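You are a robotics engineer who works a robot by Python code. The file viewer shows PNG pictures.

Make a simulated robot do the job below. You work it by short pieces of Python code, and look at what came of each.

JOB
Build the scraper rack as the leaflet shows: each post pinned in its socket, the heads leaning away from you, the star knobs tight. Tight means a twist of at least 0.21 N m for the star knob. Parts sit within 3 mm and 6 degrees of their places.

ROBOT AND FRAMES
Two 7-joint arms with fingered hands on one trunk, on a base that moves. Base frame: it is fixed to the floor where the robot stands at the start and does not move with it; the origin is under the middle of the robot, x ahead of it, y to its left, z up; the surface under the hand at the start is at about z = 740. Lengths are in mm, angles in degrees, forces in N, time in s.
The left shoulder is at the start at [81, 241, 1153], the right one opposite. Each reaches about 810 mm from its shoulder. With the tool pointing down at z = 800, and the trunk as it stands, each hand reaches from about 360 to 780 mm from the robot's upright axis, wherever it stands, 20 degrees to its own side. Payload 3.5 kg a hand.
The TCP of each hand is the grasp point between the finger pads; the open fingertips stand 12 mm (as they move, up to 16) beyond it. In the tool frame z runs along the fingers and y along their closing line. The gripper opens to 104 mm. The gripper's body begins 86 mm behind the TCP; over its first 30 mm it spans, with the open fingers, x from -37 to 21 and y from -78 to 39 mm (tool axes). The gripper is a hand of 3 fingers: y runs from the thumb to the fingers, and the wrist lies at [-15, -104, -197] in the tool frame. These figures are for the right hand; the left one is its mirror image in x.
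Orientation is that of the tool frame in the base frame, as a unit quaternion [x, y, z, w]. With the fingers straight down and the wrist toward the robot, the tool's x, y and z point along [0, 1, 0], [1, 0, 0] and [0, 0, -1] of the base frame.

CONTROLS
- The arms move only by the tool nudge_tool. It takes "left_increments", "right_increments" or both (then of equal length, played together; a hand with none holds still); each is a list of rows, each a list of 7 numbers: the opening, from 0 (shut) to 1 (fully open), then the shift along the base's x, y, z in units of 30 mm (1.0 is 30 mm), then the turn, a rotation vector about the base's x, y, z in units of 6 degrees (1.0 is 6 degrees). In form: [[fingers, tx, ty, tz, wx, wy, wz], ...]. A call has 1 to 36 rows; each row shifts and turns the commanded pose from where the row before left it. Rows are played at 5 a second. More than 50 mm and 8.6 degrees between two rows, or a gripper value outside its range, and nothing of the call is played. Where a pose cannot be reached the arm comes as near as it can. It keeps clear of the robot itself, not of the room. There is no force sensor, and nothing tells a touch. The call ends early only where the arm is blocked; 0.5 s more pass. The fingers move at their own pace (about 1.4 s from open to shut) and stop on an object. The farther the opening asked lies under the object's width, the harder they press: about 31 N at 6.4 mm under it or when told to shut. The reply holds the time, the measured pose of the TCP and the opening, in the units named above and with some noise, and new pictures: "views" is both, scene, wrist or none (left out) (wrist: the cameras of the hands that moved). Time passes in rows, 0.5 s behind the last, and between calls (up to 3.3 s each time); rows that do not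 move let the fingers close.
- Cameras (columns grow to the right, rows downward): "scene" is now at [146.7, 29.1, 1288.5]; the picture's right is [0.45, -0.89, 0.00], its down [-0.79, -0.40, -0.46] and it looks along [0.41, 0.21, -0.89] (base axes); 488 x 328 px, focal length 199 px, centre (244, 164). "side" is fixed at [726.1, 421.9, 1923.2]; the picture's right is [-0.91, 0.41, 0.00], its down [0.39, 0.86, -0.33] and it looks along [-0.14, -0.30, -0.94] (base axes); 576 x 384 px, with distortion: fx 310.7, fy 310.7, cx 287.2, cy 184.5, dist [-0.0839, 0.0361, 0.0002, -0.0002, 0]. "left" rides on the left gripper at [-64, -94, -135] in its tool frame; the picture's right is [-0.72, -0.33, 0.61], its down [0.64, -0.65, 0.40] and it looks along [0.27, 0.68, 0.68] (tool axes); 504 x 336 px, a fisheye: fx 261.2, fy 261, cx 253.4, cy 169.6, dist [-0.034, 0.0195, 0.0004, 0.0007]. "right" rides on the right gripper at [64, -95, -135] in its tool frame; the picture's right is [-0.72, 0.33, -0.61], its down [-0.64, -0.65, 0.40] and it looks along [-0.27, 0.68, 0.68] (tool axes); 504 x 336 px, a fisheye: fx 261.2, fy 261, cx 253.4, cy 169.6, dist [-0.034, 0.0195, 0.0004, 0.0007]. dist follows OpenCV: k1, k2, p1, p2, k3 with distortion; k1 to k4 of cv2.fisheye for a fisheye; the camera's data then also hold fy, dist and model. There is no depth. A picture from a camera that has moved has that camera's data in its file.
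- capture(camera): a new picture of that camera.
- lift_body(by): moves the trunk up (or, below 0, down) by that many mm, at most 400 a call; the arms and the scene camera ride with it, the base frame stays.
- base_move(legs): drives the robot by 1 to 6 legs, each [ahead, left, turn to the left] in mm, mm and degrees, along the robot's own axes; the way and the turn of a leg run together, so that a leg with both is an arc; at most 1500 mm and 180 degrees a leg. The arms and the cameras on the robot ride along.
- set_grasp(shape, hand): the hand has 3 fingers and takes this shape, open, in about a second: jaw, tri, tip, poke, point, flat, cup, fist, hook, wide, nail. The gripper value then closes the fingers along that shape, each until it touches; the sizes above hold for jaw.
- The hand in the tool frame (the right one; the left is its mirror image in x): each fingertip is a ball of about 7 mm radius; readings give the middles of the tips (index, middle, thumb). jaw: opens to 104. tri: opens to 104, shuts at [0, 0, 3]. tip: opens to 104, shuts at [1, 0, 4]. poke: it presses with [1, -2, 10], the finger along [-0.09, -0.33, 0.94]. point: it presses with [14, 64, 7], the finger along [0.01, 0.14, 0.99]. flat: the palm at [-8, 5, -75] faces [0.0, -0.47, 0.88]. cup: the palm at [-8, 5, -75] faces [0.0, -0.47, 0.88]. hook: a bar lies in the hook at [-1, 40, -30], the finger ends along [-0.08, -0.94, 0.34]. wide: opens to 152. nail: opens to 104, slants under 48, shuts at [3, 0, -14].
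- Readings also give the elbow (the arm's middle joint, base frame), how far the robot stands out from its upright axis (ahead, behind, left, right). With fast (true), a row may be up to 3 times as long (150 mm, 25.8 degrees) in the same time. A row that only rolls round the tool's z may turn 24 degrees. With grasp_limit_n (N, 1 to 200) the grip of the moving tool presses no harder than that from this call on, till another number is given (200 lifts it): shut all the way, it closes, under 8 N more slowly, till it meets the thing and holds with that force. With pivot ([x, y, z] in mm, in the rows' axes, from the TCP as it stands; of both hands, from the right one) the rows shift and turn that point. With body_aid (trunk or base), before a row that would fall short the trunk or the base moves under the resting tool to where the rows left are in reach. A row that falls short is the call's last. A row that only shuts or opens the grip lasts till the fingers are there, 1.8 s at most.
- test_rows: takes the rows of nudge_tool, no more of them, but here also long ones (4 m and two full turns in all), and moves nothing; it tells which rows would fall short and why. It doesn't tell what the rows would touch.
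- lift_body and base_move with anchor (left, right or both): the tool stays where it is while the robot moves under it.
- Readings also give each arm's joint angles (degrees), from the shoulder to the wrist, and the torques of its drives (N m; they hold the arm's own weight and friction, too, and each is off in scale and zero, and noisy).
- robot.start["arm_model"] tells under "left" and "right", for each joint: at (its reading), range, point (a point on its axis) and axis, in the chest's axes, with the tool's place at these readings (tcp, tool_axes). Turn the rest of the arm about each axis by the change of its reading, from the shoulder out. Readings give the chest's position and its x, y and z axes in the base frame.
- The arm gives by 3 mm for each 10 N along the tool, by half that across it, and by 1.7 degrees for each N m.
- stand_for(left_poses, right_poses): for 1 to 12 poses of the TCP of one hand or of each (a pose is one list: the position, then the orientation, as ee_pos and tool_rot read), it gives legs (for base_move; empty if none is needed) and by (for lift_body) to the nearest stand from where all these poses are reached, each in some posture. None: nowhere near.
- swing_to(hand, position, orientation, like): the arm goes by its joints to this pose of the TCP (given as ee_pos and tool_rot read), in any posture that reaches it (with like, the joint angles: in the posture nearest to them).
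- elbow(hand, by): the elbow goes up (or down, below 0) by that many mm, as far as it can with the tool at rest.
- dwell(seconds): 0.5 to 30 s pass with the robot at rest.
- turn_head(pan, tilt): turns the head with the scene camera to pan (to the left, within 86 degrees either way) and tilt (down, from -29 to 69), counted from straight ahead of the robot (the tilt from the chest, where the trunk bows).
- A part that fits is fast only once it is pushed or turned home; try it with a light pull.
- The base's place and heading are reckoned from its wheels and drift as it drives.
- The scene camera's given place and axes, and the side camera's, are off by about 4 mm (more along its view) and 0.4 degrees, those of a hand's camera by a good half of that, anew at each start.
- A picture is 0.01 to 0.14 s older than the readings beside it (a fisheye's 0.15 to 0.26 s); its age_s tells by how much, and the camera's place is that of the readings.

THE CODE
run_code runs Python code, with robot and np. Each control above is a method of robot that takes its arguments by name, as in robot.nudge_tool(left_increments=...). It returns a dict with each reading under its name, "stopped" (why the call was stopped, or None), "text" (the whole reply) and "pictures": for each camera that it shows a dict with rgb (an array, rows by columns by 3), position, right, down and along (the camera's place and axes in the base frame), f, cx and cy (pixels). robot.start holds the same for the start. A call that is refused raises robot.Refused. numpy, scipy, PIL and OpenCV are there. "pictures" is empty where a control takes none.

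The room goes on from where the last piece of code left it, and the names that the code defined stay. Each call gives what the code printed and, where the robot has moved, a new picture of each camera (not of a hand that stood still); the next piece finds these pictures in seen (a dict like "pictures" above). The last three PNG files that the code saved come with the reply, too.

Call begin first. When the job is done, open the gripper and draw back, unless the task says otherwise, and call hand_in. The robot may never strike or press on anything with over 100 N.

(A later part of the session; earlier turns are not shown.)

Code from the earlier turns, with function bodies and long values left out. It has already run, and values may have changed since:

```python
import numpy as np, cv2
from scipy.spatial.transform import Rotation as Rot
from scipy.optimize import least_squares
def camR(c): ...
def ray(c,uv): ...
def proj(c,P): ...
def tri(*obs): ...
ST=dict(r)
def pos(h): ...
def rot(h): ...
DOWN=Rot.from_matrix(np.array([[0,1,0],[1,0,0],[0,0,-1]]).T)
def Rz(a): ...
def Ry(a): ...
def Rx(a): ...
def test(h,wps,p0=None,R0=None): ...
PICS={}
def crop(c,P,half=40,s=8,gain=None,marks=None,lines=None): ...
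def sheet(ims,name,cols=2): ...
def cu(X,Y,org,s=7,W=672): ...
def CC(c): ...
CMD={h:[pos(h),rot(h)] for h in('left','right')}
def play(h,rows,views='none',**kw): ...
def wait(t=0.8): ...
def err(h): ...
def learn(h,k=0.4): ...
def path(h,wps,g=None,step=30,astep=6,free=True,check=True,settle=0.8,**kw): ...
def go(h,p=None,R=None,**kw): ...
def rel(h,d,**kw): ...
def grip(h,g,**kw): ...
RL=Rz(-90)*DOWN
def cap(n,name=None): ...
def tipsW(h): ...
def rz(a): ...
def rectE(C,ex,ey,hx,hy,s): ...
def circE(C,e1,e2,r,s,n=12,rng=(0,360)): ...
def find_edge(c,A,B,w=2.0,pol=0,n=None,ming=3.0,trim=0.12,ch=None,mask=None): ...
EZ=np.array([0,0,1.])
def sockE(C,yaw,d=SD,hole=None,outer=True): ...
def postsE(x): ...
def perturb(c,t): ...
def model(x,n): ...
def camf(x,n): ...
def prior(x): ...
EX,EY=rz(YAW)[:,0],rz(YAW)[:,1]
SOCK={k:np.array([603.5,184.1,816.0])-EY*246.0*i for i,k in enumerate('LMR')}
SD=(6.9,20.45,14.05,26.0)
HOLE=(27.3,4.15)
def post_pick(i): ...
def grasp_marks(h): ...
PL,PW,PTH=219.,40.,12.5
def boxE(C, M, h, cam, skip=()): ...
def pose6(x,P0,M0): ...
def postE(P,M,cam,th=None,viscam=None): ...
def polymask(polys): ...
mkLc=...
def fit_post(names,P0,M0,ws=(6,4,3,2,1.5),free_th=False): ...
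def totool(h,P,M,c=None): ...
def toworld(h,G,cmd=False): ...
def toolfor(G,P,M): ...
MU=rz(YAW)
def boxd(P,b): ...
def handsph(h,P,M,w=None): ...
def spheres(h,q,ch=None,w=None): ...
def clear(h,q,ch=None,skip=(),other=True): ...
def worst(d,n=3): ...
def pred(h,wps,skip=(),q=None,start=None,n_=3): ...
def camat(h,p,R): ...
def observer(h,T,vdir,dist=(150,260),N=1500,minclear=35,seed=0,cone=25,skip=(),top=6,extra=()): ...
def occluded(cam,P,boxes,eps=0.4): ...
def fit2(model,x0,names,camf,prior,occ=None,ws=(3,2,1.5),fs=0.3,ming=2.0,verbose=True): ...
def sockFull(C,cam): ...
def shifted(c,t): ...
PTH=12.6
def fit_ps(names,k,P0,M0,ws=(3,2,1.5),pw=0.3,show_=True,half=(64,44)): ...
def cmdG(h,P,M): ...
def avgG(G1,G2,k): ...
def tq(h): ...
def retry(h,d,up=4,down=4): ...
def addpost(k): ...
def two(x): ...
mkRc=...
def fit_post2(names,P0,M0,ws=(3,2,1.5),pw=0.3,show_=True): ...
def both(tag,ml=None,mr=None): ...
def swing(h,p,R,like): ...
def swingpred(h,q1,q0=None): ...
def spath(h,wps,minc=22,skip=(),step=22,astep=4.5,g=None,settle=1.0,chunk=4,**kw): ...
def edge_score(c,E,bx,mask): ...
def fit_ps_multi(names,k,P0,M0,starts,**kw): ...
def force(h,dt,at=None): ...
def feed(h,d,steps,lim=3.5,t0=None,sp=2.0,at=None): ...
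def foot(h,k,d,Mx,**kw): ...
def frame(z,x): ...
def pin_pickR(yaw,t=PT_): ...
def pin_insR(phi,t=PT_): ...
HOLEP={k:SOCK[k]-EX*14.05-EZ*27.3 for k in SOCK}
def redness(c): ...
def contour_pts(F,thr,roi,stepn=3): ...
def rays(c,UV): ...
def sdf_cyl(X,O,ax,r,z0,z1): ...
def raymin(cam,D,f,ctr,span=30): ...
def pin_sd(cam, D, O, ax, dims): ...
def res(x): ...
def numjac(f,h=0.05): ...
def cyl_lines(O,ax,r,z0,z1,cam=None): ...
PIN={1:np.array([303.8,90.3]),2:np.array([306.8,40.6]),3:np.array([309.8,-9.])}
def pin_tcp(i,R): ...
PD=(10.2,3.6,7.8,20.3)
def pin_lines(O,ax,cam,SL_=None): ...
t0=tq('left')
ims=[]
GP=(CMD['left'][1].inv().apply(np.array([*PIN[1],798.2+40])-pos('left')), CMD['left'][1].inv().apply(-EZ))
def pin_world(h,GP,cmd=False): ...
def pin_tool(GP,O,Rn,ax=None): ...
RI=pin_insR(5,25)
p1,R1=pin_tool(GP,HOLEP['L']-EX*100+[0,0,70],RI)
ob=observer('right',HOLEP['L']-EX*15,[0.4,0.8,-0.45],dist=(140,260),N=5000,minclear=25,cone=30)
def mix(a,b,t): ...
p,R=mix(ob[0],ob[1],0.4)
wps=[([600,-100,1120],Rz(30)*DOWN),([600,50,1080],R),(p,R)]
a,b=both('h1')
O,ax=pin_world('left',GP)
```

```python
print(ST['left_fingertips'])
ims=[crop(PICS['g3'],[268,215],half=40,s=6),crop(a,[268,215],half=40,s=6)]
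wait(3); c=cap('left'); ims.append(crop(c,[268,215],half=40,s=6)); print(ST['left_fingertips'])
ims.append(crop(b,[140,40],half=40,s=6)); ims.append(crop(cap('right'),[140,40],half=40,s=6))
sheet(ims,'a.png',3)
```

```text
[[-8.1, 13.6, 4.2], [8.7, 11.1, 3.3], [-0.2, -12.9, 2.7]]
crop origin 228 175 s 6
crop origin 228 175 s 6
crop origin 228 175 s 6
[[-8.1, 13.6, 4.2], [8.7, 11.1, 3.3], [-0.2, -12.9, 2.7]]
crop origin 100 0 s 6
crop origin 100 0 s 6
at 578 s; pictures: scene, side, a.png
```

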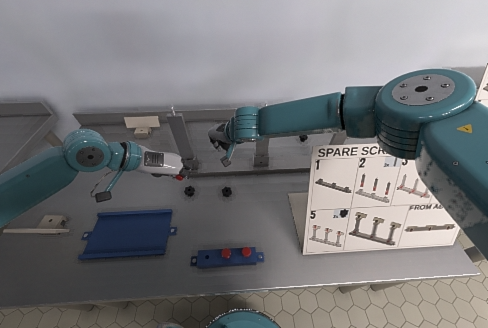

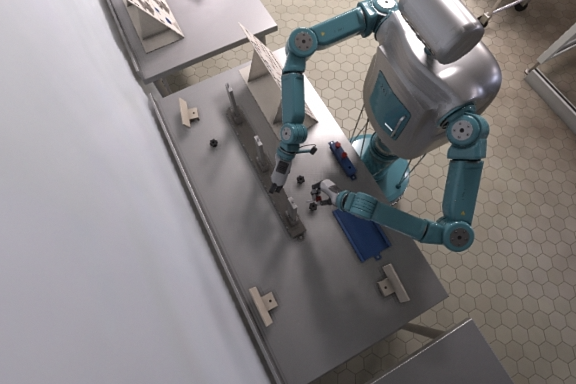

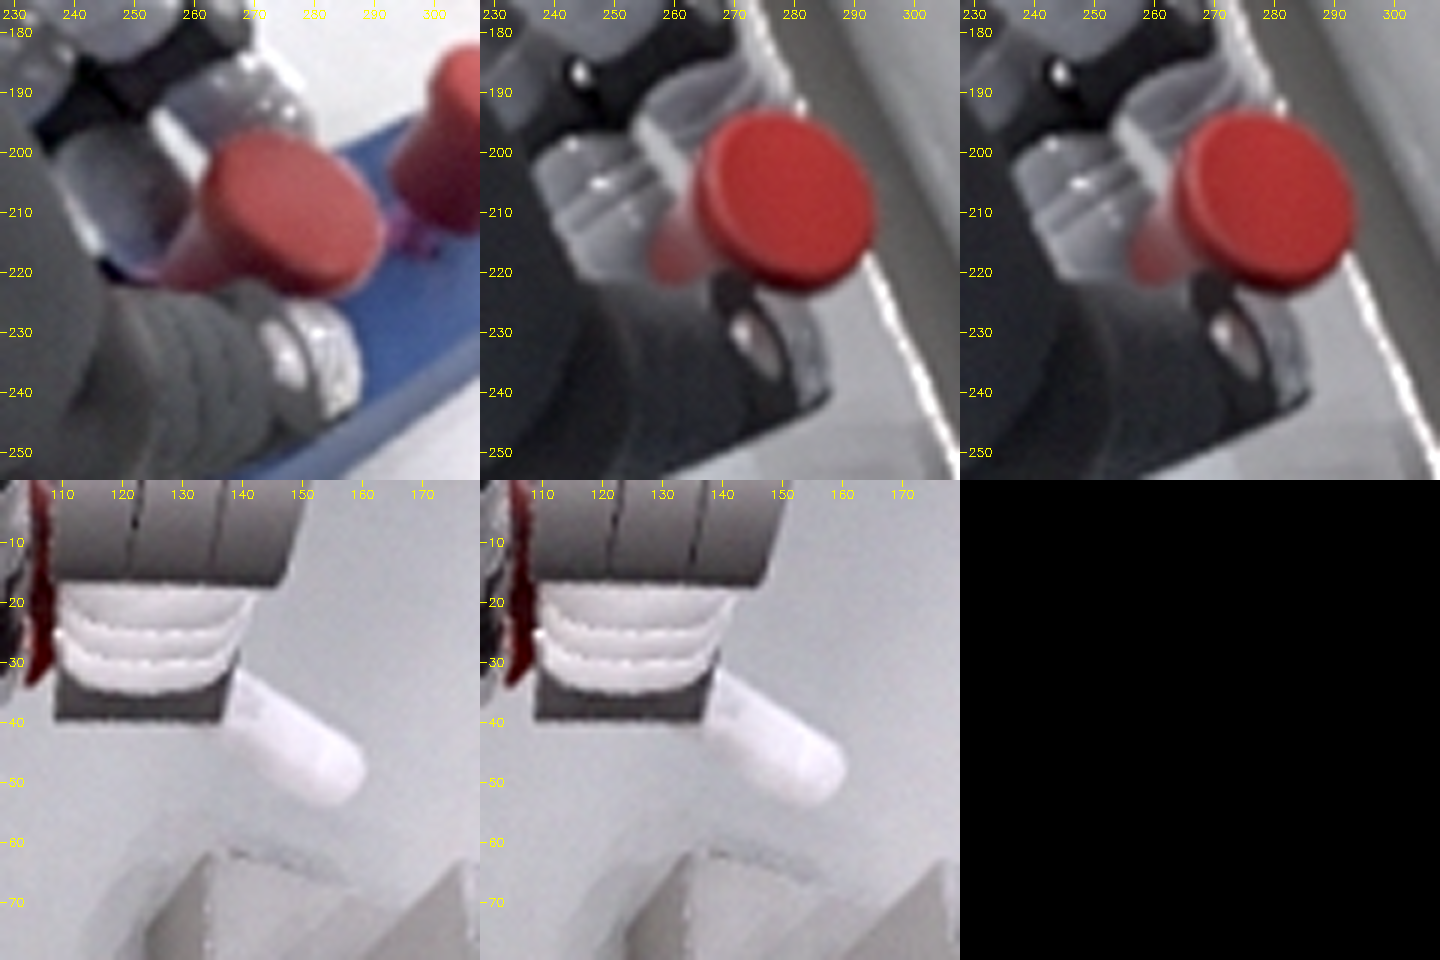

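```python
p0,R0=CMD['left']
go('left',p0+[15,0,-45],Ry(-15)*R0,step=10,astep=3); both('h2')
go('left',p0+[10,0,-40],Rz(-25)*Ry(-15)*R0,step=10,astep=3); both('h3')
go('left',p0+[15,0,-40],Rx(-30)*Ry(-15)*R0,step=10,astep=3); both('h4')
ims=[]
for k in('h2','h3','h4'):
    c=PICS[k+'r']; tp,tR=c['T']['left']; ims.append(crop(CC(c),tp+tR.apply([22,0,18]),half=40,s=6))
for k in('h2','h3','h4'): ims.append(crop(PICS[k+'l'],[268,215],half=40,s=6))
sheet(ims,'a.png',3)
```

```text
path err [ 1.4 -0.1 -2.7] [-0.1 -0.1  0.1]
crop origin 92 33 s 6
crop origin 88 41 s 6
crop origin 96 29 s 6
crop origin 228 175 s 6
crop origin 228 175 s 6
crop origin 228 175 s 6
at 588 s; pictures: scene, left, side, a.png
```

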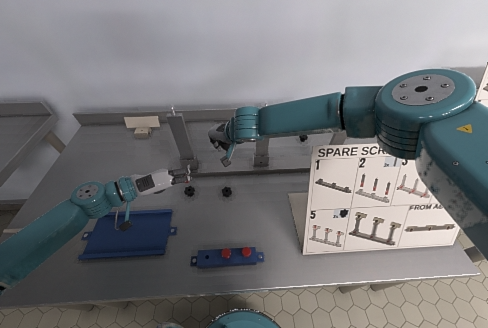

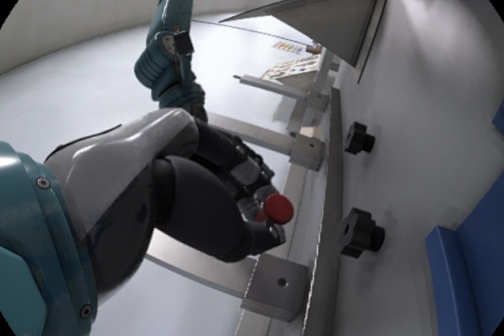

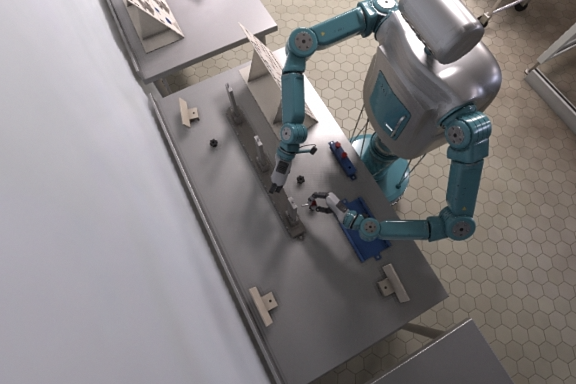

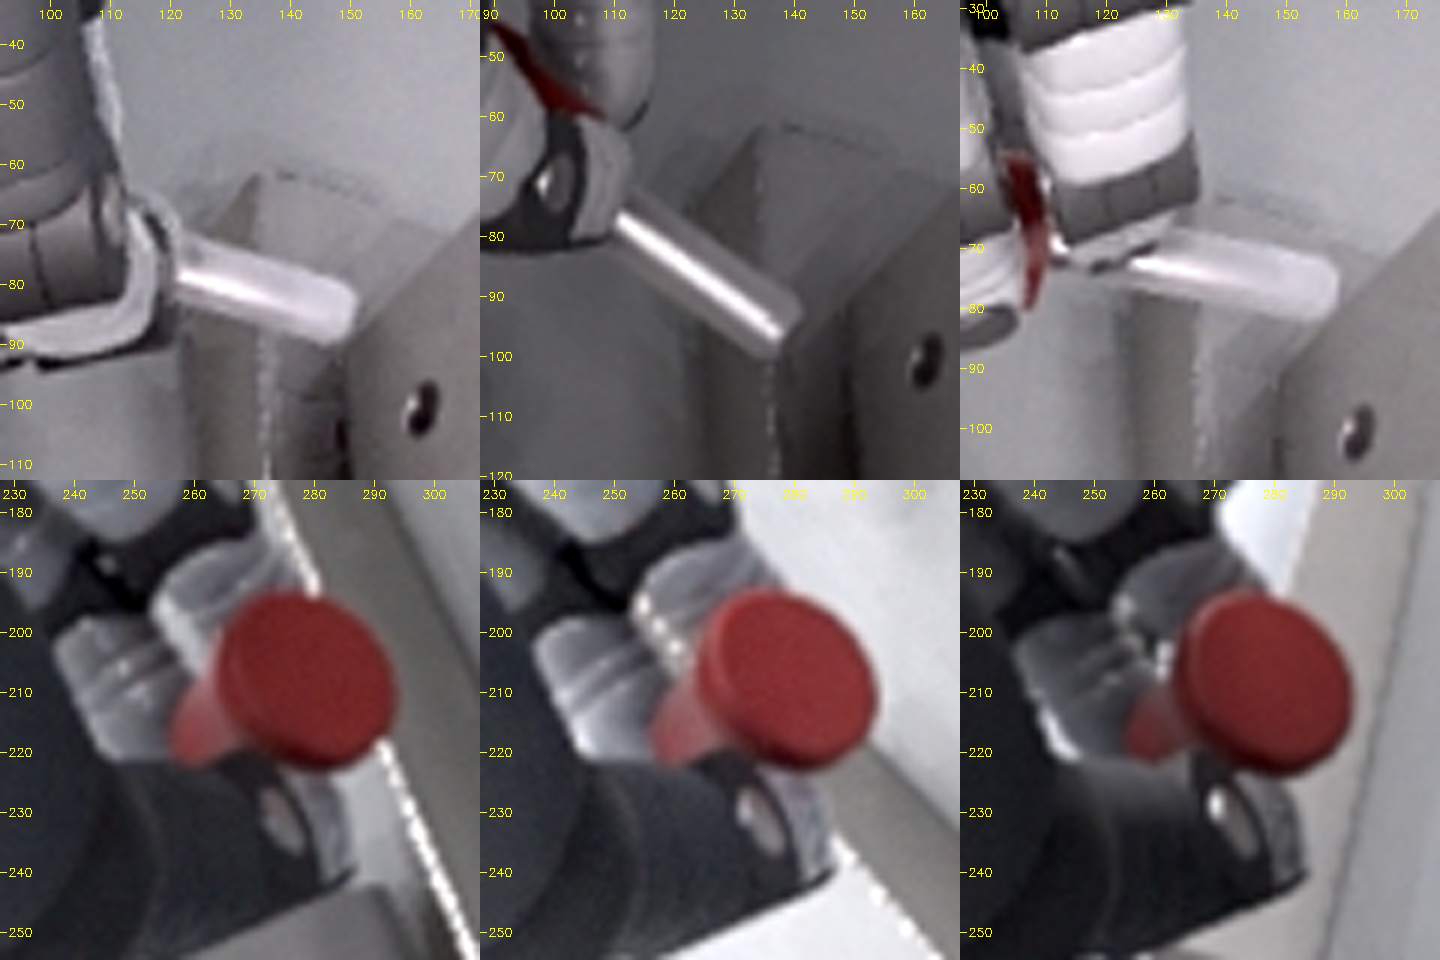

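```python
print(worst(clear('left',ST['left_joint angles']),4), CC(PICS['h4l'])['position'])
go('left',p0+[15,0,-30],Ry(-15)*R0,step=10,astep=3)
def in_tool(c,h):
    # camera c expressed in the tool frame of hand h
    d=CC(c) if 'hand' in c else c; d=dict(d); tp,tR=c['T'][h]; M=tR.as_matrix()
    d['position']=M.T@(d['position']-tp); d['right'],d['down'],d['along']=camR(d)@M; d.pop('hand',None); return d
tipT=tri((in_tool(PICS['h2r'],'left'),cu(349,320,(92,33),6,480)),(in_tool(PICS['h3r'],'left'),cu(790,336,(88,41),6,480)),(in_tool(PICS['h4r'],'left'),cu(1335,288,(96,29),6,480)),(in_tool(PICS['h1r'],'left'),cu(360,780,(100,0),6,480)))
print(tipT)
RED=(1,-.5,-.5)
def perp(ax,cam,O):
    n=np.cross(ax,cam-O); n/=np.linalg.norm(n); m=np.cross(n,ax); return n,m   # m points to the camera's side
def pinE(O,ax,cam,rs,L,cap_=True,shaft=True,s0=24):
    E=[]; n,m=perp(ax,cam,O)
    if shaft:
        n2,m2=perp(ax,cam,O+ax*L)
        for sg in(-1,1):
            for z0,z1 in ((s0,(s0+L)/2),((s0+L)/2,L-2)): E.append((O+ax*z0+sg*rs*n2,O+ax*z1+sg*rs*n2,0))
        far=-1 if (cam-O-ax*L)@ax>0 else 1
        k=abs((cam-O-ax*L)@ax)/np.linalg.norm(cam-O-ax*L)
        E+=[(a,b,0) for a,b,_ in circE(O+ax*L,n2,far*-m2,rs-1.1,1,n=3,rng=(60,150))] if k<0.6 else []
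    if cap_ and (cam-O)@ax<0:
        E+=[e+(RED,) for e in circE(O,n,-m,PD[0],-1,n=12,rng=(5,185))]+[e+(RED,) for e in circE(O+ax*PD[1],n,m,PD[0],-1,n=8,rng=(5,185))]
    return E
def axof(a0,x):
    e1=np.cross(a0,[0,1,0.1]); e1/=np.linalg.norm(e1); e2=np.cross(a0,e1); a=a0+np.radians(x[0])*e1+np.radians(x[1])*e2; return a/np.linalg.norm(a)
cl=in_tool(PICS['h2l'],'left'); O0=cl['position']+ray(cl,(279.5,207))*170; print(O0)
a0=(tipT[0]-O0); L0=np.linalg.norm(a0); a0/=L0; print(a0,L0)
names=['h2l','h3l','h2r','h3r','h4r','h1r']; cams={n:in_tool(PICS[n],'left') for n in names}
for n in names: PICS[n]['mask']=None
def model(x,n): return pinE(O0+x[:3],axof(a0,x[3:5]),cams[n]['position'],x[5],x[6],cap_=n[-1]=='l',shaft=n[-1]=='r',s0=36)
def camf(x,n): return cams[n] if n[-1]=='l' else shifted(cams[n],x[7+3*(names.index(n)-2):10+3*(names.index(n)-2)])
x,sd_=fit2(model,np.r_[np.zeros(5),3.6,L0,np.zeros(12)],names,camf,lambda x:np.r_[x[:3]*.05,x[3:5]*.02,x[7:]*.5],None,(3,2,1.5))
print(np.round(x,2).tolist(),np.round(sd_[:7],2).tolist()); GP=(O0+x[:3],axof(a0,x[3:5])); PRS,PLEN=x[5:7]; print(np.round(GP,3).tolist(),GP[0]+GP[1]*PLEN)
sheet([crop(camf(x,n),GP[0]+GP[1]*(10 if n[-1]=='l' else 40),half=30,s=8,lines=pin_lines(*GP,cams[n]['position'],(PRS,PLEN))) for n in names],'a.png',3)
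```

```text
{'cradle': 36, 'kA': 36, 'table': 54, 'sockL': 55} [375.5 289.1 822.5]
(array([33.9, 11.6, 24.7]), [0.3, 1.9, 1.7, 0.6])
[-14.   -2.7  -3. ]
[0.8 0.3 0.5] 57.21315874881554
{'h2l': (20, 0.33), 'h3l': (19, 0.31), 'h2r': (20, 0.23), 'h3r': (25, 0.44), 'h4r': (21, 0.26), 'h1r': (21, 0.36)}
[-0.64, 0.23, -0.59, 1.32, 2.78, 2.74, 59.31, 0.2, 0.23, 0.83, 3.84, 0.29, -0.03, -0.63, -0.66, -0.13, -0.43, -0.25, -0.26] [0.28, 0.63, 0.85, 1.29, 1.72, 0.08, 1.4]
[[-14.615, -2.473, -3.642], [0.838, 0.202, 0.507]] [35.1  9.5 26.4]
crop origin 243 183 s 8
crop origin 243 183 s 8
crop origin 98 47 s 8
crop origin 86 54 s 8
crop origin 105 41 s 8
crop origin 108 5 s 8
at 591 s; pictures: scene, left, side, a.png
```

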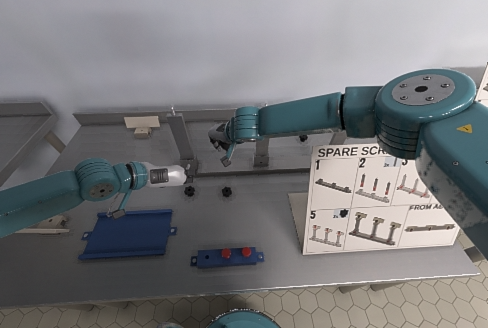

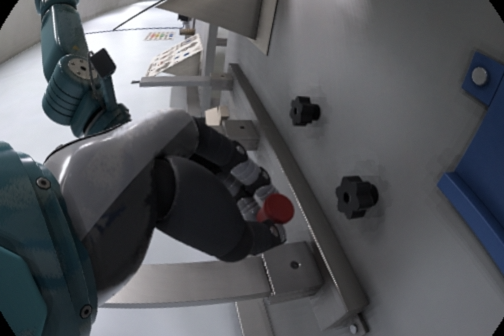

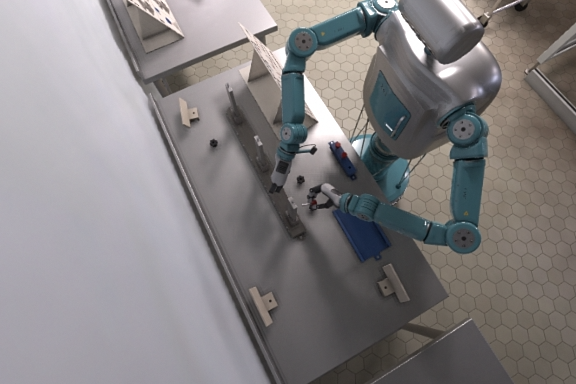

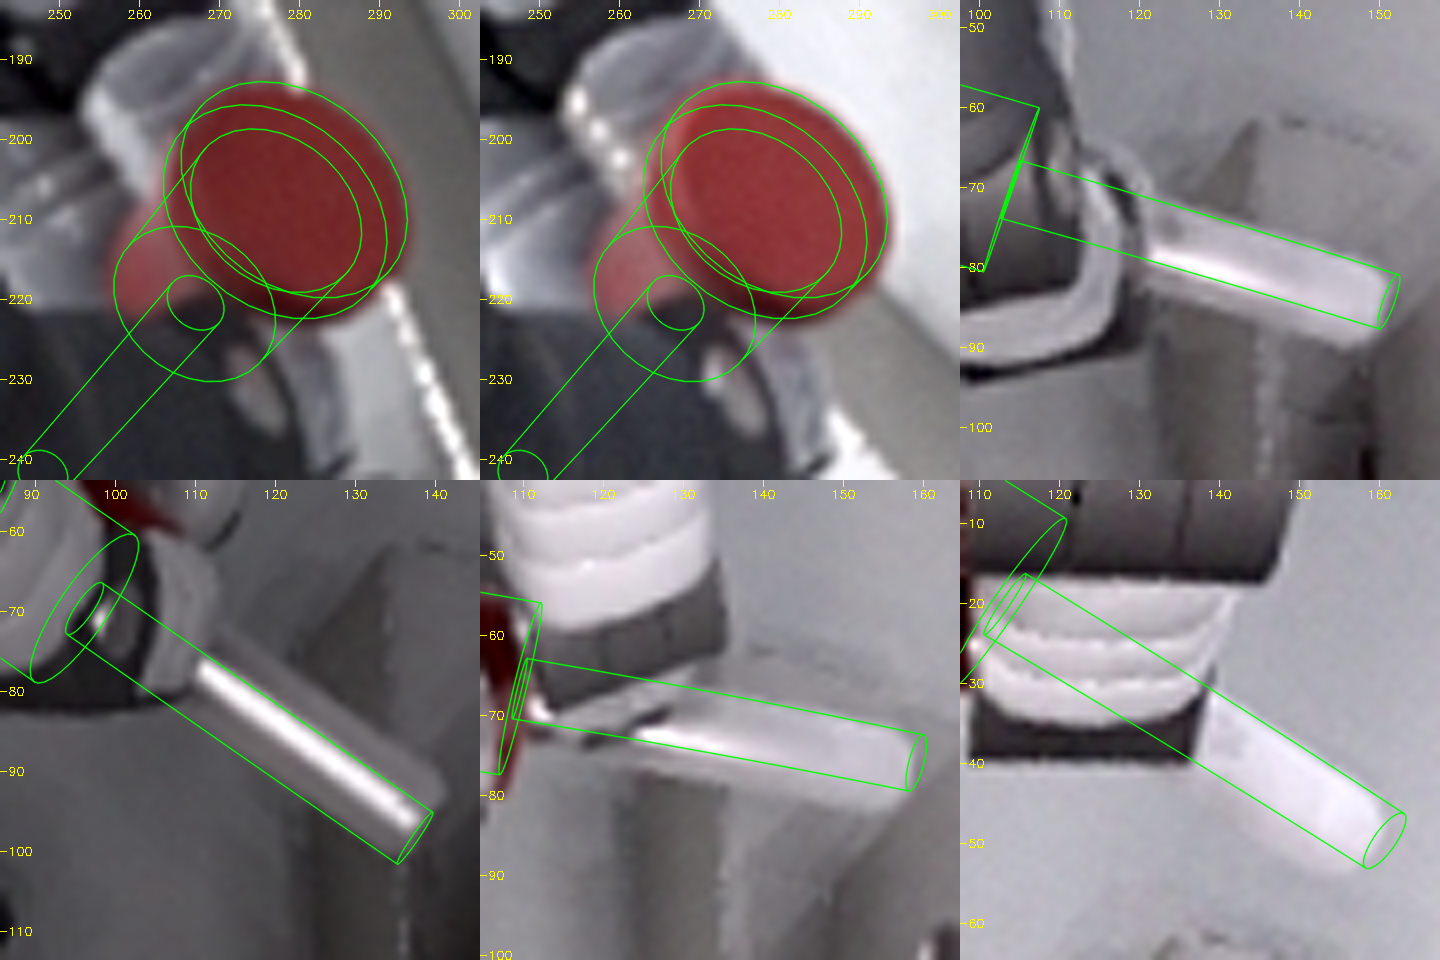

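```python
def line_dist(cam,d,O,ax):
    n=np.cross(d,ax); return abs((O-cam)@n)/np.linalg.norm(n)
def along(cam,d,O,ax):
    A=np.array([[ax@ax,-ax@d],[ax@d,-d@d]]); return np.linalg.solve(A,[(cam-O)@ax,(cam-O)@d])[0]
MP={'h2r':((98,47),[(1180,212),(1360,265),(1180,294),(1330,341)],(1388,308)),'h3r':((86,54),[(240,628),(420,768),(200,715),(370,845)],(418,835)),'h4r':((105,41),[(740,694),(870,722),(690,778),(860,808)],(912,765)),'h1r':((108,5),[(1230,700),(1360,785),(1200,775),(1300,845)],(1375,845))}
capray=[ray(cams['h2l'],uv) for uv in contour_pts(redness(PICS['h2l']),0.45,[255,185,300,230]) if uv[0]>268 and uv[1]<221]; capray=np.array(capray)
def res(x):
    O=GP[0]+x[:3]; ax=axof(GP[1],x[3:5]); out=[]
    for j,(n,(o,pts,end)) in enumerate(MP.items()):
        cam=cams[n]['position']+x[7+3*j:10+3*j]
        out+=[(line_dist(cam,ray(cams[n],cu(*p,o,8,480)),O,ax)-x[5])/0.2 for p in pts]
        out.append((along(cam,ray(cams[n],cu(*end,o,8,480)),O,ax)-x[6])/0.5)
    out+=list(pin_sd(cams['h2l']['position'],capray,O,ax,PD)/0.2/np.sqrt(len(capray)/6))
    tips=np.array(PICS['h2l']['tips']); out.append((np.linalg.norm(np.cross(tips[2]-O,ax))-np.linalg.norm(np.cross(tips[1]-O,ax)))/1.5)
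    return np.r_[out,x[7:]/0.7]
s=least_squares(res,np.r_[np.zeros(5),3.85,58,np.zeros(12)],jac=numjac(res)); x=s.x
print(np.round(x,2).tolist(),np.sqrt(np.diag(np.linalg.inv(s.jac.T@s.jac)))[:7],np.round(s.fun[:20],1))
GP=(GP[0]+x[:3],axof(GP[1],x[3:5])); PRS,PLEN=x[5:7]; print(np.round(GP,3).tolist(),GP[0]+GP[1]*PLEN)
sheet([crop(camf(x,n),GP[0]+GP[1]*(10 if n[-1]=='l' else 40),half=30,s=8,lines=pin_lines(*GP,cams[n]['position'],(PRS,PLEN))) for n in names],'a.png',3)
```

```text
[0.44, 0.86, 1.37, -8.56, -12.21, 3.54, 56.5, -1.37, 1.75, 1.49, -2.72, 1.57, 1.12, 1.8, -1.1, -2.66, 0.62, 1.02, 0.28] [0.2 0.4 0.5 0.7 0.8 0.1 0.6] [-2.5  2.8  1.1 -2.  -0.1  1.8  1.2  1.5  0.3  1.3  3.9 -1.7 -0.6  4.3 -0.1 -2.  -3.1 -3.9 -1.3 -1.1]
[[-14.173, -1.614, -2.272], [0.838, 0.409, 0.36]] [33.2 21.5 18.1]
crop origin 241 180 s 8
crop origin 241 180 s 8
crop origin 100 49 s 8
crop origin 90 53 s 8
crop origin 106 43 s 8
crop origin 109 7 s 8
at 591 s; pictures: a.png
```

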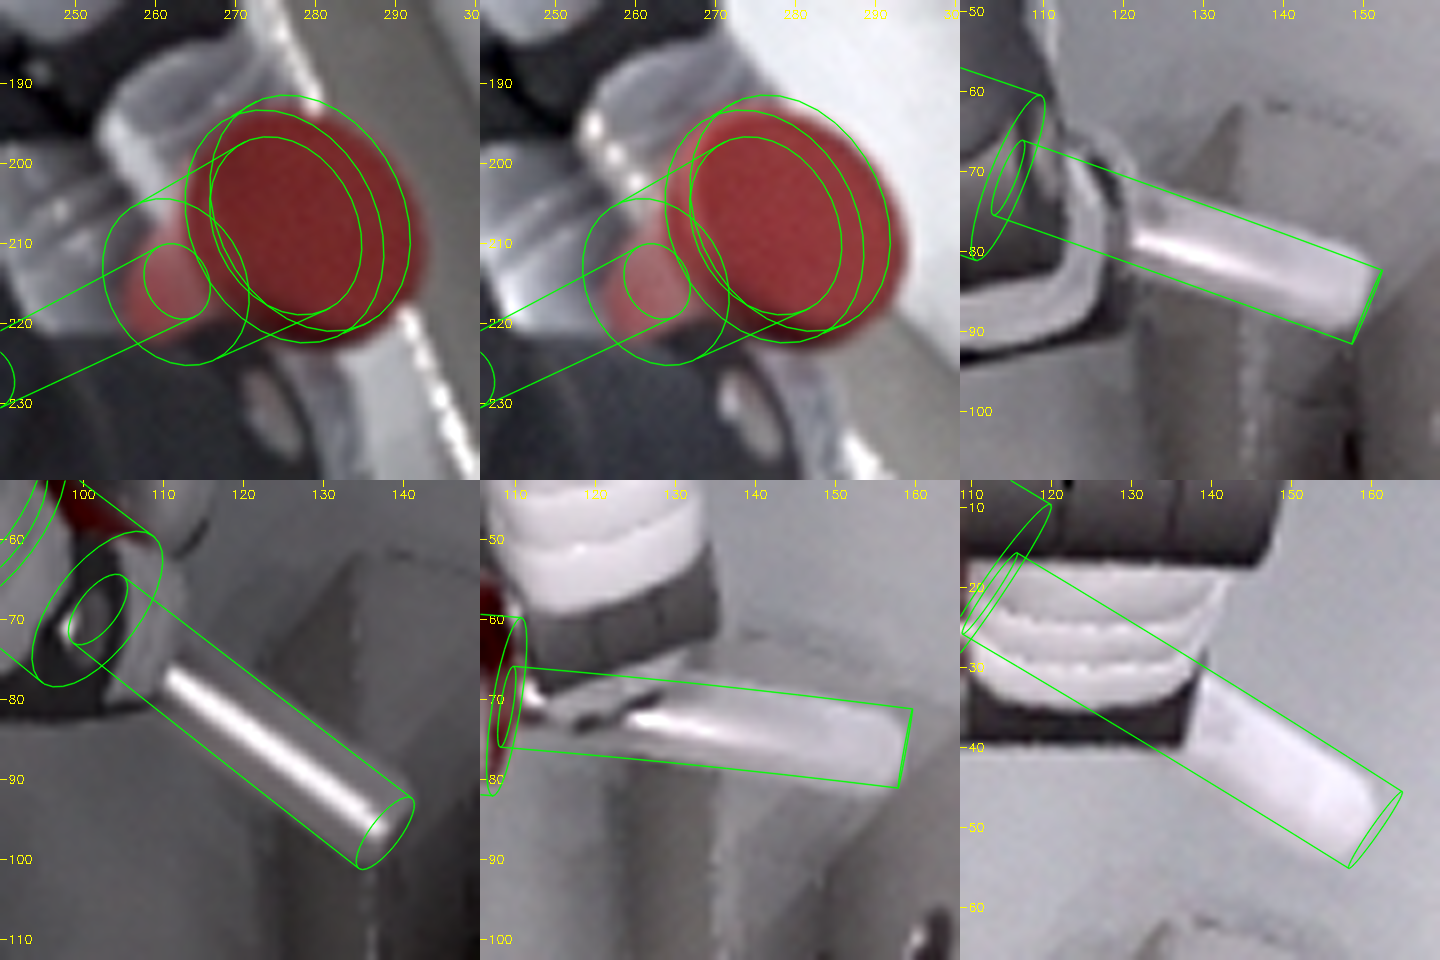

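```python
def sock_static(k,cam):
    C=SOCK[k]
    E=[e for e in boxE(C-EZ*22,MU,(SD[2],SD[3],22),cam) if max(e[0][2],e[1][2])>C[2]-1]
    if (cam-C)@EX<-30: E+=circE(C-EX*SD[2]-EZ*HOLE[0],EY,EZ,HOLE[1],1)
    E+=[e for e in boxE(C+EZ*45,MU,(PTH/2,PW/2,38),cam) if abs(e[0][2]-e[1][2])>5]
    return E
def handmask(c,h,grow=2.5):
    # picture mask of hand h's fingers as seen by camera c
    tp,tR=c['T'][h]; m=np.zeros(c['rgb'].shape[:2],np.uint8); cc=CC(c); sg=1 if h=='right' else -1
    tips=c.get('tips_'+h)
    if tips is None: tips=np.array(ST[h+'_fingertips'])
    chains=[[tips[0],tips[0]+[0,20,-22],tips[0]+[0,22,-45],[sg*9,20,-85]],[tips[1],tips[1]+[0,20,-22],tips[1]+[0,22,-45],[-sg*12,20,-85]],[tips[2],tips[2]+[0,-6,-28],[0,-35,-75],[0,-35,-110]],[[0,15,-85],[-sg*8,-40,-125],[-sg*15,-104,-197]]]
    for ch,r_ in zip(chains,(9.5,9.5,10,32)):
        ch=np.array(ch,float)
        for a_,b_ in zip(ch[:-1],ch[1:]):
            for t in np.linspace(0,1,10):
                P=tp+tR.apply(a_+(b_-a_)*t); d=np.linalg.norm(P-cc['position'])
                if (P-cc['position'])@cc['along']<0: continue
                uv=proj(cc,P)[0]; cv2.circle(m,(int(uv[0]),int(uv[1])),int(r_*261/d*1.1+grow),1,-1)
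    return m
mkLp=polymask([[(0,130),(180,100),(235,135),(275,175),(297,200),(298,220),(290,248),(240,266),(200,262),(150,240),(100,336),(0,336)]])
def register(n,k,ws=(3,2,1.5),prior=0.5,verbose=False):
    c=CC(PICS[n]); C=SOCK[k]
    x,sd_=fit2(lambda x,n:sock_static(k,c['position']),np.zeros(3),[n],lambda x,n:shifted(c,x),lambda x:x*prior,lambda x,n:[(C-EZ*25,MU,(SD[2],SD[3],25)),(C+EZ*60,MU,(PTH/2,PW/2,110))],ws,verbose=verbose)
    return x
SH={}
for t in ('h1','h2','h3','h4'):
    PICS[t+'l']['mask']=mkLp; PICS[t+'r']['mask']=mkRc|handmask(PICS[t+'r'],'left')
    for e in 'lr': SH[t+e]=register(t+e,'L',verbose=True)
    print(t,SH[t+'l'],SH[t+'r'])
def in_tool(n,h):
    c=PICS[n]; d=dict(CC(c)); tp,tR=c['T'][h]; M=tR.as_matrix()
    sh=SH[n]-SH[n[:-1]+h[0]]
    d['position']=M.T@(d['position']+sh-tp); d['right'],d['down'],d['along']=camR(d)@M; d.pop('hand',None); return d
cams={n:in_tool(n,'left') for n in names}
GP=(np.array([-14.6,-2.5,-3.6]),np.array([0.838,0.202,0.507]))
def res(x):
    O=GP[0]+x[:3]; ax=axof(GP[1],x[3:5]); out=[]
    for j,(n,(o,pts,end)) in enumerate(MP.items()):
        cam=cams[n]['position']+x[7+3*j:10+3*j]+x[19:22]
        for p,sg in zip(pts,(1,1,-1,-1)):
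            d=ray(cams[n],cu(*p,o,8,480)); nn=np.cross(d,ax); out.append((sg*(O-cam)@nn/np.linalg.norm(nn)*SGN-x[5])/0.25)
        out.append((along(cam,ray(cams[n],cu(*end,o,8,480)),O,ax)-x[6])/0.6)
    out+=list(pin_sd(cams['h2l']['position'],capray,O,ax,PD)/0.2/np.sqrt(len(capray)/8))
    return np.r_[out,x[7:19]/0.4,x[19:22]/0.7]
for SGN in(1,-1):
    s=least_squares(res,np.r_[np.zeros(5),3.85,58,np.zeros(15)],jac=numjac(res)); x=s.x
    if x[5]>0: break
print(np.round(x,2).tolist(),np.sqrt(np.diag(np.linalg.inv(s.jac.T@s.jac)))[:7],np.round(s.fun[:20],1))
GP=(GP[0]+x[:3],axof(GP[1],x[3:5])); PRS,PLEN=x[5:7]; print(np.round(GP,3).tolist(),GP[0]+GP[1]*PLEN)
sheet([crop(cams[n] if n[-1]=='l' else shifted(cams[n],x[19:22]),GP[0]+GP[1]*(10 if n[-1]=='l' else 40),half=30,s=8,lines=pin_lines(*GP,cams[n]['position'],(PRS,PLEN))) for n in names],'a.png',3)
```

```text
{'h1l': (119, 0.45)}
{'h1r': (132, 0.33)}
h1 [-1.4 -0.8 -0.4] [-1.5 -1.5 -0.3]
{'h2l': (116, 0.47)}
{'h2r': (137, 0.32)}
h2 [ 0.3  0.1 -0.7] [-1.5 -1.6 -0.1]
{'h3l': (93, 0.47)}
{'h3r': (134, 0.31)}
h3 [-0.8 -0.4  0.5] [-1.5 -1.6 -0.2]
{'h4l': (125, 0.42)}
{'h4r': (132, 0.36)}
h4 [-2.1  0.6  1. ] [-1.3 -1.5 -0.3]
[1.69, 3.84, 6.4, -10.83, -14.95, 3.63, 51.85, -0.73, 1.18, 1.02, -1.17, 0.98, 0.79, 1.48, -1.03, -3.01, -0.38, 0.68, 0.74, -2.45, 5.54, -1.41] [0.3 0.5 0.8 0.8 0.8 0.1 1.1] [-1.8  3.1  0.9 -2.2 -0.9  1.7  1.7  1.2 -0.5  1.   2.6 -3.1 -0.2  5.1  0.7 -1.1 -2.3 -3.7 -1.3 -0.8]
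[[-12.911, 1.343, 2.801], [0.834, 0.45, 0.32]] [30.3 24.7 19.4]
crop origin 242 180 s 8
crop origin 242 180 s 8
crop origin 106 54 s 8
crop origin 94 59 s 8
crop origin 112 39 s 8
crop origin 114 12 s 8
at 591 s; pictures: a.png
```

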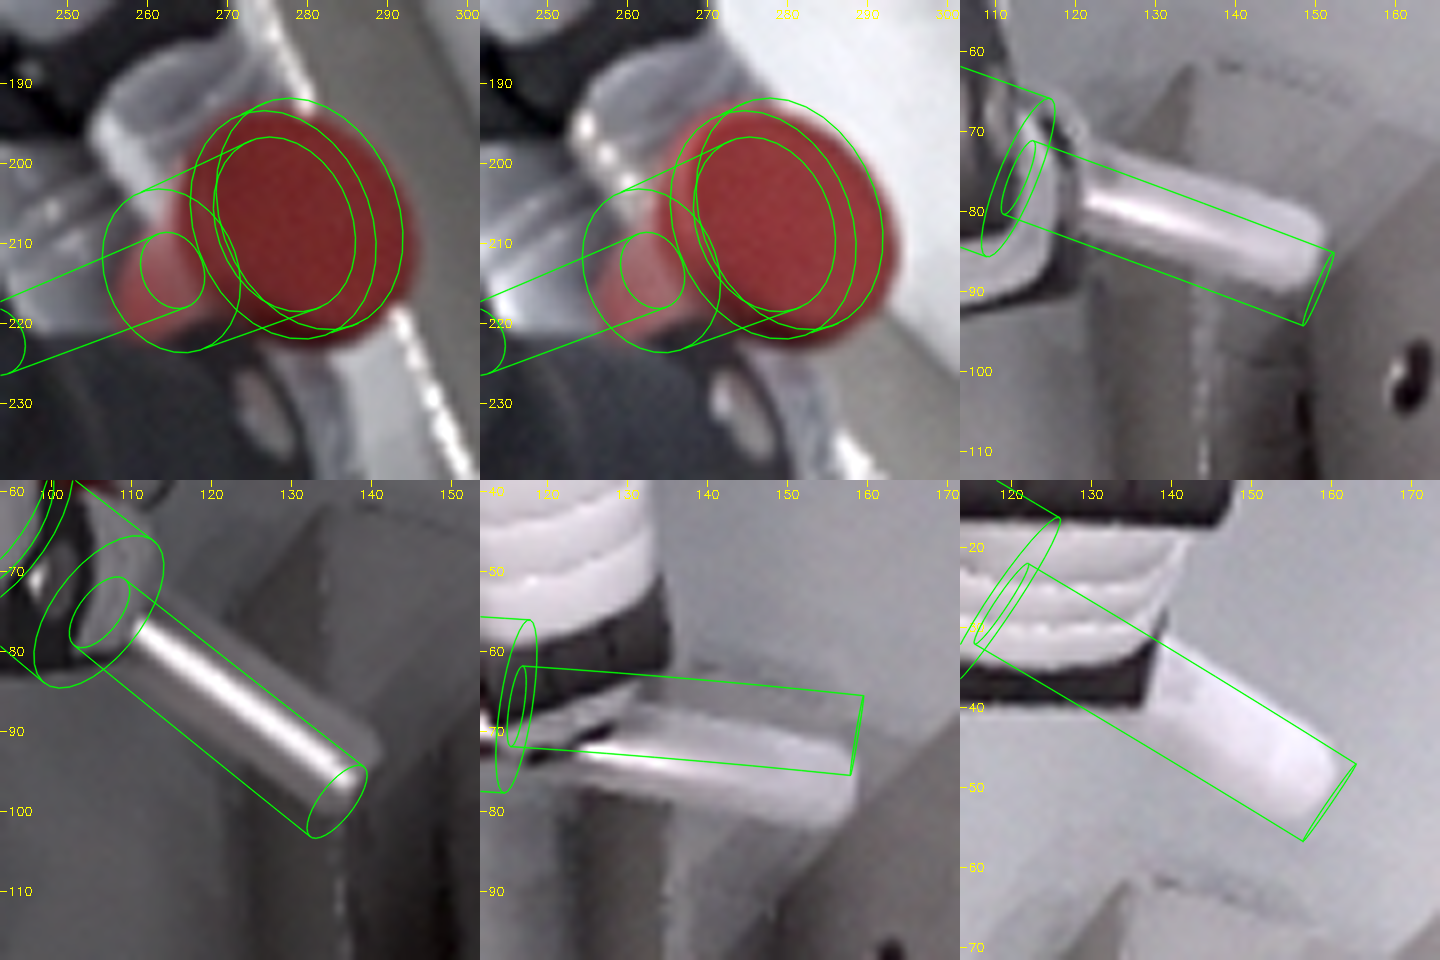

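```python
GP=(np.array([-14.6,-2.5,-3.6]),np.array([0.838,0.202,0.507]))
cp=np.array([uv for uv in contour_pts(redness(PICS['h2l']),0.45,[255,185,300,230]) if uv[0]>268 and uv[1]<221])
print(np.c_[cp,pin_sd(cams['h2l']['position'],rays(cams['h2l'],cp),GP[0],GP[1],PD)][::4])
print(np.round(res(np.r_[np.zeros(5),3.85,58,np.zeros(15)])[:20],1))
```

```text
[[274.4 193.6  -0.4]
 [271.4 194.4  -0.5]
 [268.6 196.4  -0.6]
 [270.4 217.6  -6.4]
 [273.4 219.1  -5.1]
 [276.4 220.4  -3. ]
 [286.9 220.1  -0.3]
 [289.6 217.6  -0.2]
 [292.1 214.9  -0.1]
 [292.6 211.9  -0.4]
 [292.6 208.9  -0.4]
 [292.1 205.9  -0.3]
 [290.6 202.9  -0.4]
 [288.6 199.9  -0.3]
 [285.6 197.1  -0.3]
 [282.6 195.4  -0.4]
 [279.6 194.6  -0.6]
 [276.6 193.6  -0.4]]
[ -7.5  -6.8   6.1   7.1   0.   -3.   -7.3   5.    8.4  -3.  -12.9 -13.6  15.7  15.3   4.2  -5.6  -6.   -0.1   2.1   2.7]
at 591 s; pictures: none, as the robot has not moved
```

```python
def cap_rays(n,c,G0):
    cp=contour_pts(redness(PICS[n]),0.33,[245,180,305,235]); D=rays(c,cp)
    d=raymin(c['position'],D,lambda X:sdf_cyl(X,G0[0],G0[1],PD[0],0,PD[1]),G0[0]); n_,m_=perp(G0[1],c['position'],G0[0])
    side=(c['position']+D*((G0[0]-c['position'])@D.T)[:,None]-G0[0])@m_
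    return D[(np.abs(d)<1.2)&(side<3)]
capray=cap_rays('h2l',cams['h2l'],GP); print(len(capray))
s=least_squares(res,np.r_[np.zeros(5),3.85,58,np.zeros(15)],jac=numjac(res),loss='soft_l1'); x=s.x
print(np.round(x,2).tolist(),np.sqrt(np.diag(np.linalg.inv(s.jac.T@s.jac)))[:7],np.round(s.fun[:20],1))
GP=(GP[0]+x[:3],axof(GP[1],x[3:5])); PRS,PLEN=x[5:7]; print(np.round(GP,3).tolist(),GP[0]+GP[1]*PLEN)
sheet([crop(cams[n] if n[-1]=='l' else shifted(cams[n],x[19:22]),GP[0]+GP[1]*(10 if n[-1]=='l' else 40),half=30,s=8,lines=pin_lines(*GP,cams[n]['position'],(PRS,PLEN))) for n in names],'a.png',3)
```

```text
62
[0.49, 0.23, 0.82, 0.08, -2.04, 3.84, 57.35, 0.09, 0.06, 0.05, 0.18, 0.06, 0.23, 0.08, -0.24, -2.75, -0.48, 0.07, 0.11, 0.08, -0.04, -0.11] [0.3 0.7 0.9 1.3 1.5 0.1 1.3] [-1.9  0.8  0.2 -0.5 -0.5  1.9 -0.1 -0.1  1.1 -2.6  0.6  0.5  2.2  0.9  1.  -1.6 -0.8 -4.4 -3.1  0.9]
[[-14.113, -2.267, -2.776], [0.829, 0.236, 0.507]] [33.4 11.3 26.3]
crop origin 243 183 s 8
crop origin 243 183 s 8
crop origin 101 50 s 8
crop origin 92 55 s 8
crop origin 105 39 s 8
crop origin 107 7 s 8
at 591 s; pictures: a.png
```

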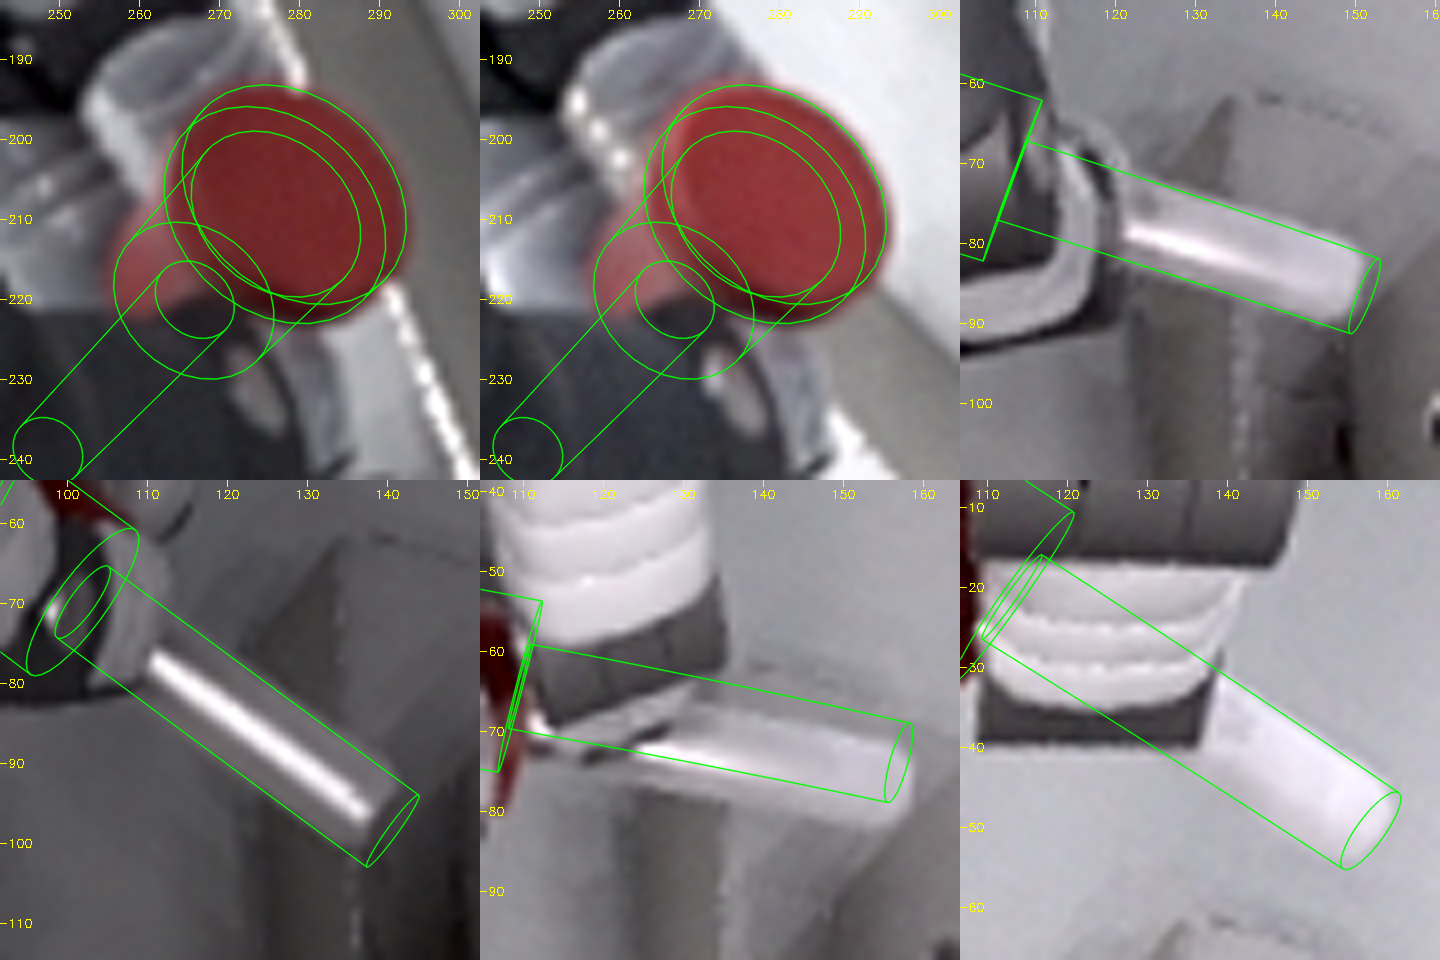

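```python
PRS,PLEN=3.85,57.0
def tip_pose(k,d,Rn): return pin_tool(GP,HOLEP[k]+MU@np.array(d,float)-EX*PLEN,Rn)
RI=tip_pose('L',[0,0,0],pin_insR(0,30))[1]
wps=[tip_pose('L',[-25,0,15],RI),tip_pose('L',[-8,0,0],RI)]
print(pred('left',wps+[tip_pose('L',[25,0,0],RI)],n_=5), RI.as_matrix().T)
path('left',wps,step=8,astep=3,settle=1.2)
def look_pin(tag,k,obs='r',half=28,s=12):
    a,b=both(tag); a['mask']=mkLp; b['mask']=mkRc|handmask(b,'left')
    for e in 'lr': SH[tag+e]=register(tag+e,k)
    O,ax=pin_world('left',GP); O=O+SH[tag+'l']; tip=O+ax*PLEN
    print('tip by own camera',MU.T@(tip-HOLEP[k]),'axis',np.round(MU.T@ax,3).tolist(),'shifts',SH[tag+'l'],SH[tag+'r'])
    cr=shifted(CC(b),SH[tag+'r']); cl=shifted(CC(a),SH[tag+'l'])
    hl=cyl_lines(HOLEP[k],EX,HOLE[1],0,0)[:1]
    im=[crop(cr,HOLEP[k]-EX*8,half=half,s=s,lines=cyl_lines(O,ax,PRS,PD[3],PLEN,cr['position'])[1:]+hl),crop(cr,HOLEP[k]-EX*8,half=half,s=s),crop(cl,[266,222],half=half*3//2,s=s*2//3,lines=cyl_lines(O,ax,PD[0],0,PD[1])+hl)]
    sheet(im,'a.png',3); return cr,O,ax
cr,O,ax=look_pin('i1','L',half=24,s=12)
```

```text
({'sockL': -3, 'postL': 3, 'rail': 10, 'kA': 16, 'table': 37}, 0, [53, 47, -63, 100, 49, -40, -32]) [[ 0.8  0.3  0.5]
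 [ 0.3 -1.   0. ]
 [ 0.5  0.2 -0.9]]
tip by own camera [-6.7 -0.2  0.6] axis [1.0, -0.002, -0.001] shifts [ 0.  -0.1 -0.6] [-1.4 -1.6 -0.2]
crop origin 132 75 s 12
crop origin 132 75 s 12
crop origin 230 186 s 8
at 594 s; pictures: scene, left, side, a.png
```

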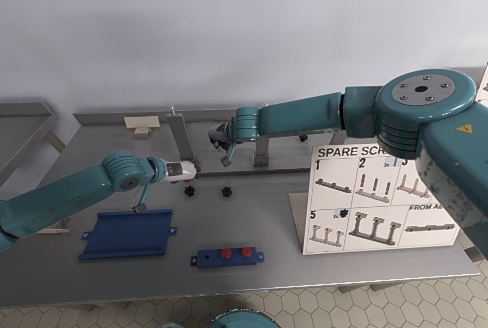

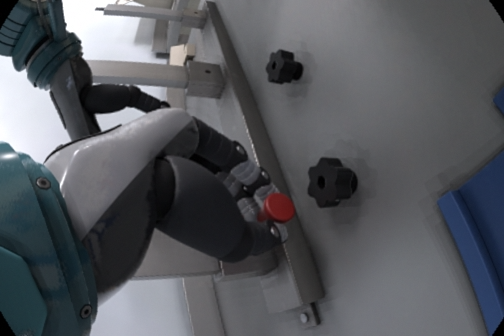

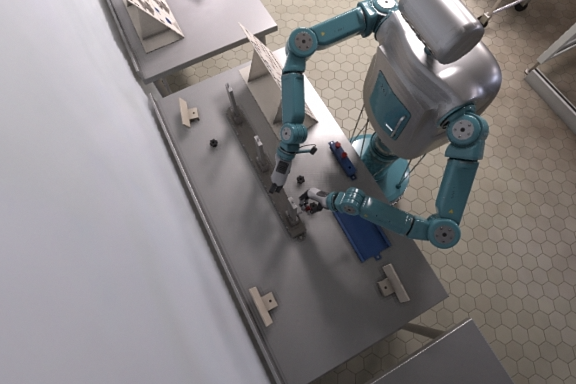

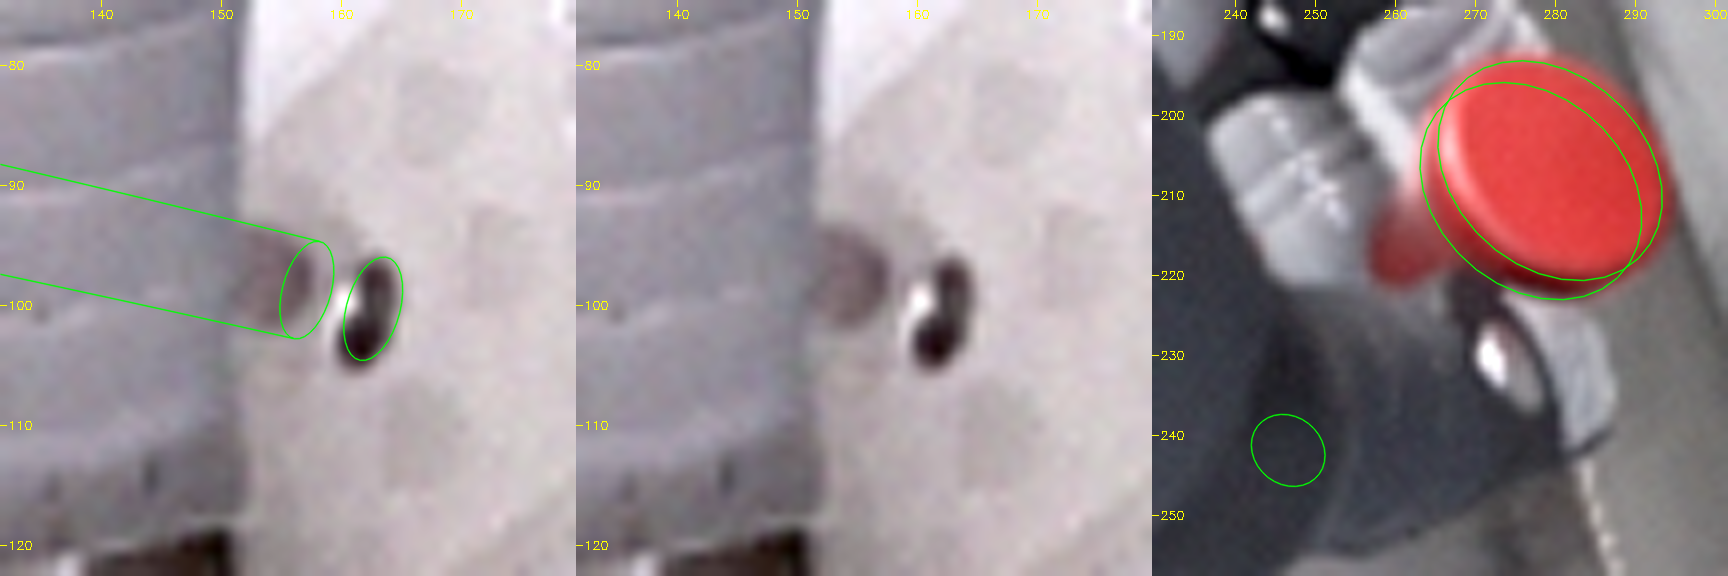

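```python
rel('left',MU@np.array([3,0,-0.8]),step=1.5,free=False); t0=tq('left')
s=feed('left',EX,[3,2,2,2,2],t0=t0,lim=3,sp=1)
cr,O,ax=look_pin('i2','L',half=24,s=12)
```

```text
3 F [-0.8  0.3  1. ] [-0.03, 0.0, 0.01] [ 1.  -1.   0.3]
5 F [-0.5  0.1  0.4] [-0.02, 0.01, 0.04] [-0.6  1.6  0.1]
7 F [-1.   0.5  1.2] [-0.03, 0.0, 0.0] [-1.2  1.3  0.3]
9 F [-0.8  0.5  0.8] [-0.01, 0.02, -0.02] [-0.6  0.8 -0.2]
11 F [-1.4  0.8  1.2] [-0.02, 0.06, -0.04] [-1.1  0.8  2.3]
tip by own camera [5.6 0.4 1.9] axis [1.0, -0.002, -0.001] shifts [ 0.2 -0.3 -0. ] [-1.2 -1.4 -0.7]
crop origin 132 74 s 12
crop origin 132 74 s 12
crop origin 230 186 s 8
at 602 s; pictures: scene, left, side, a.png
```

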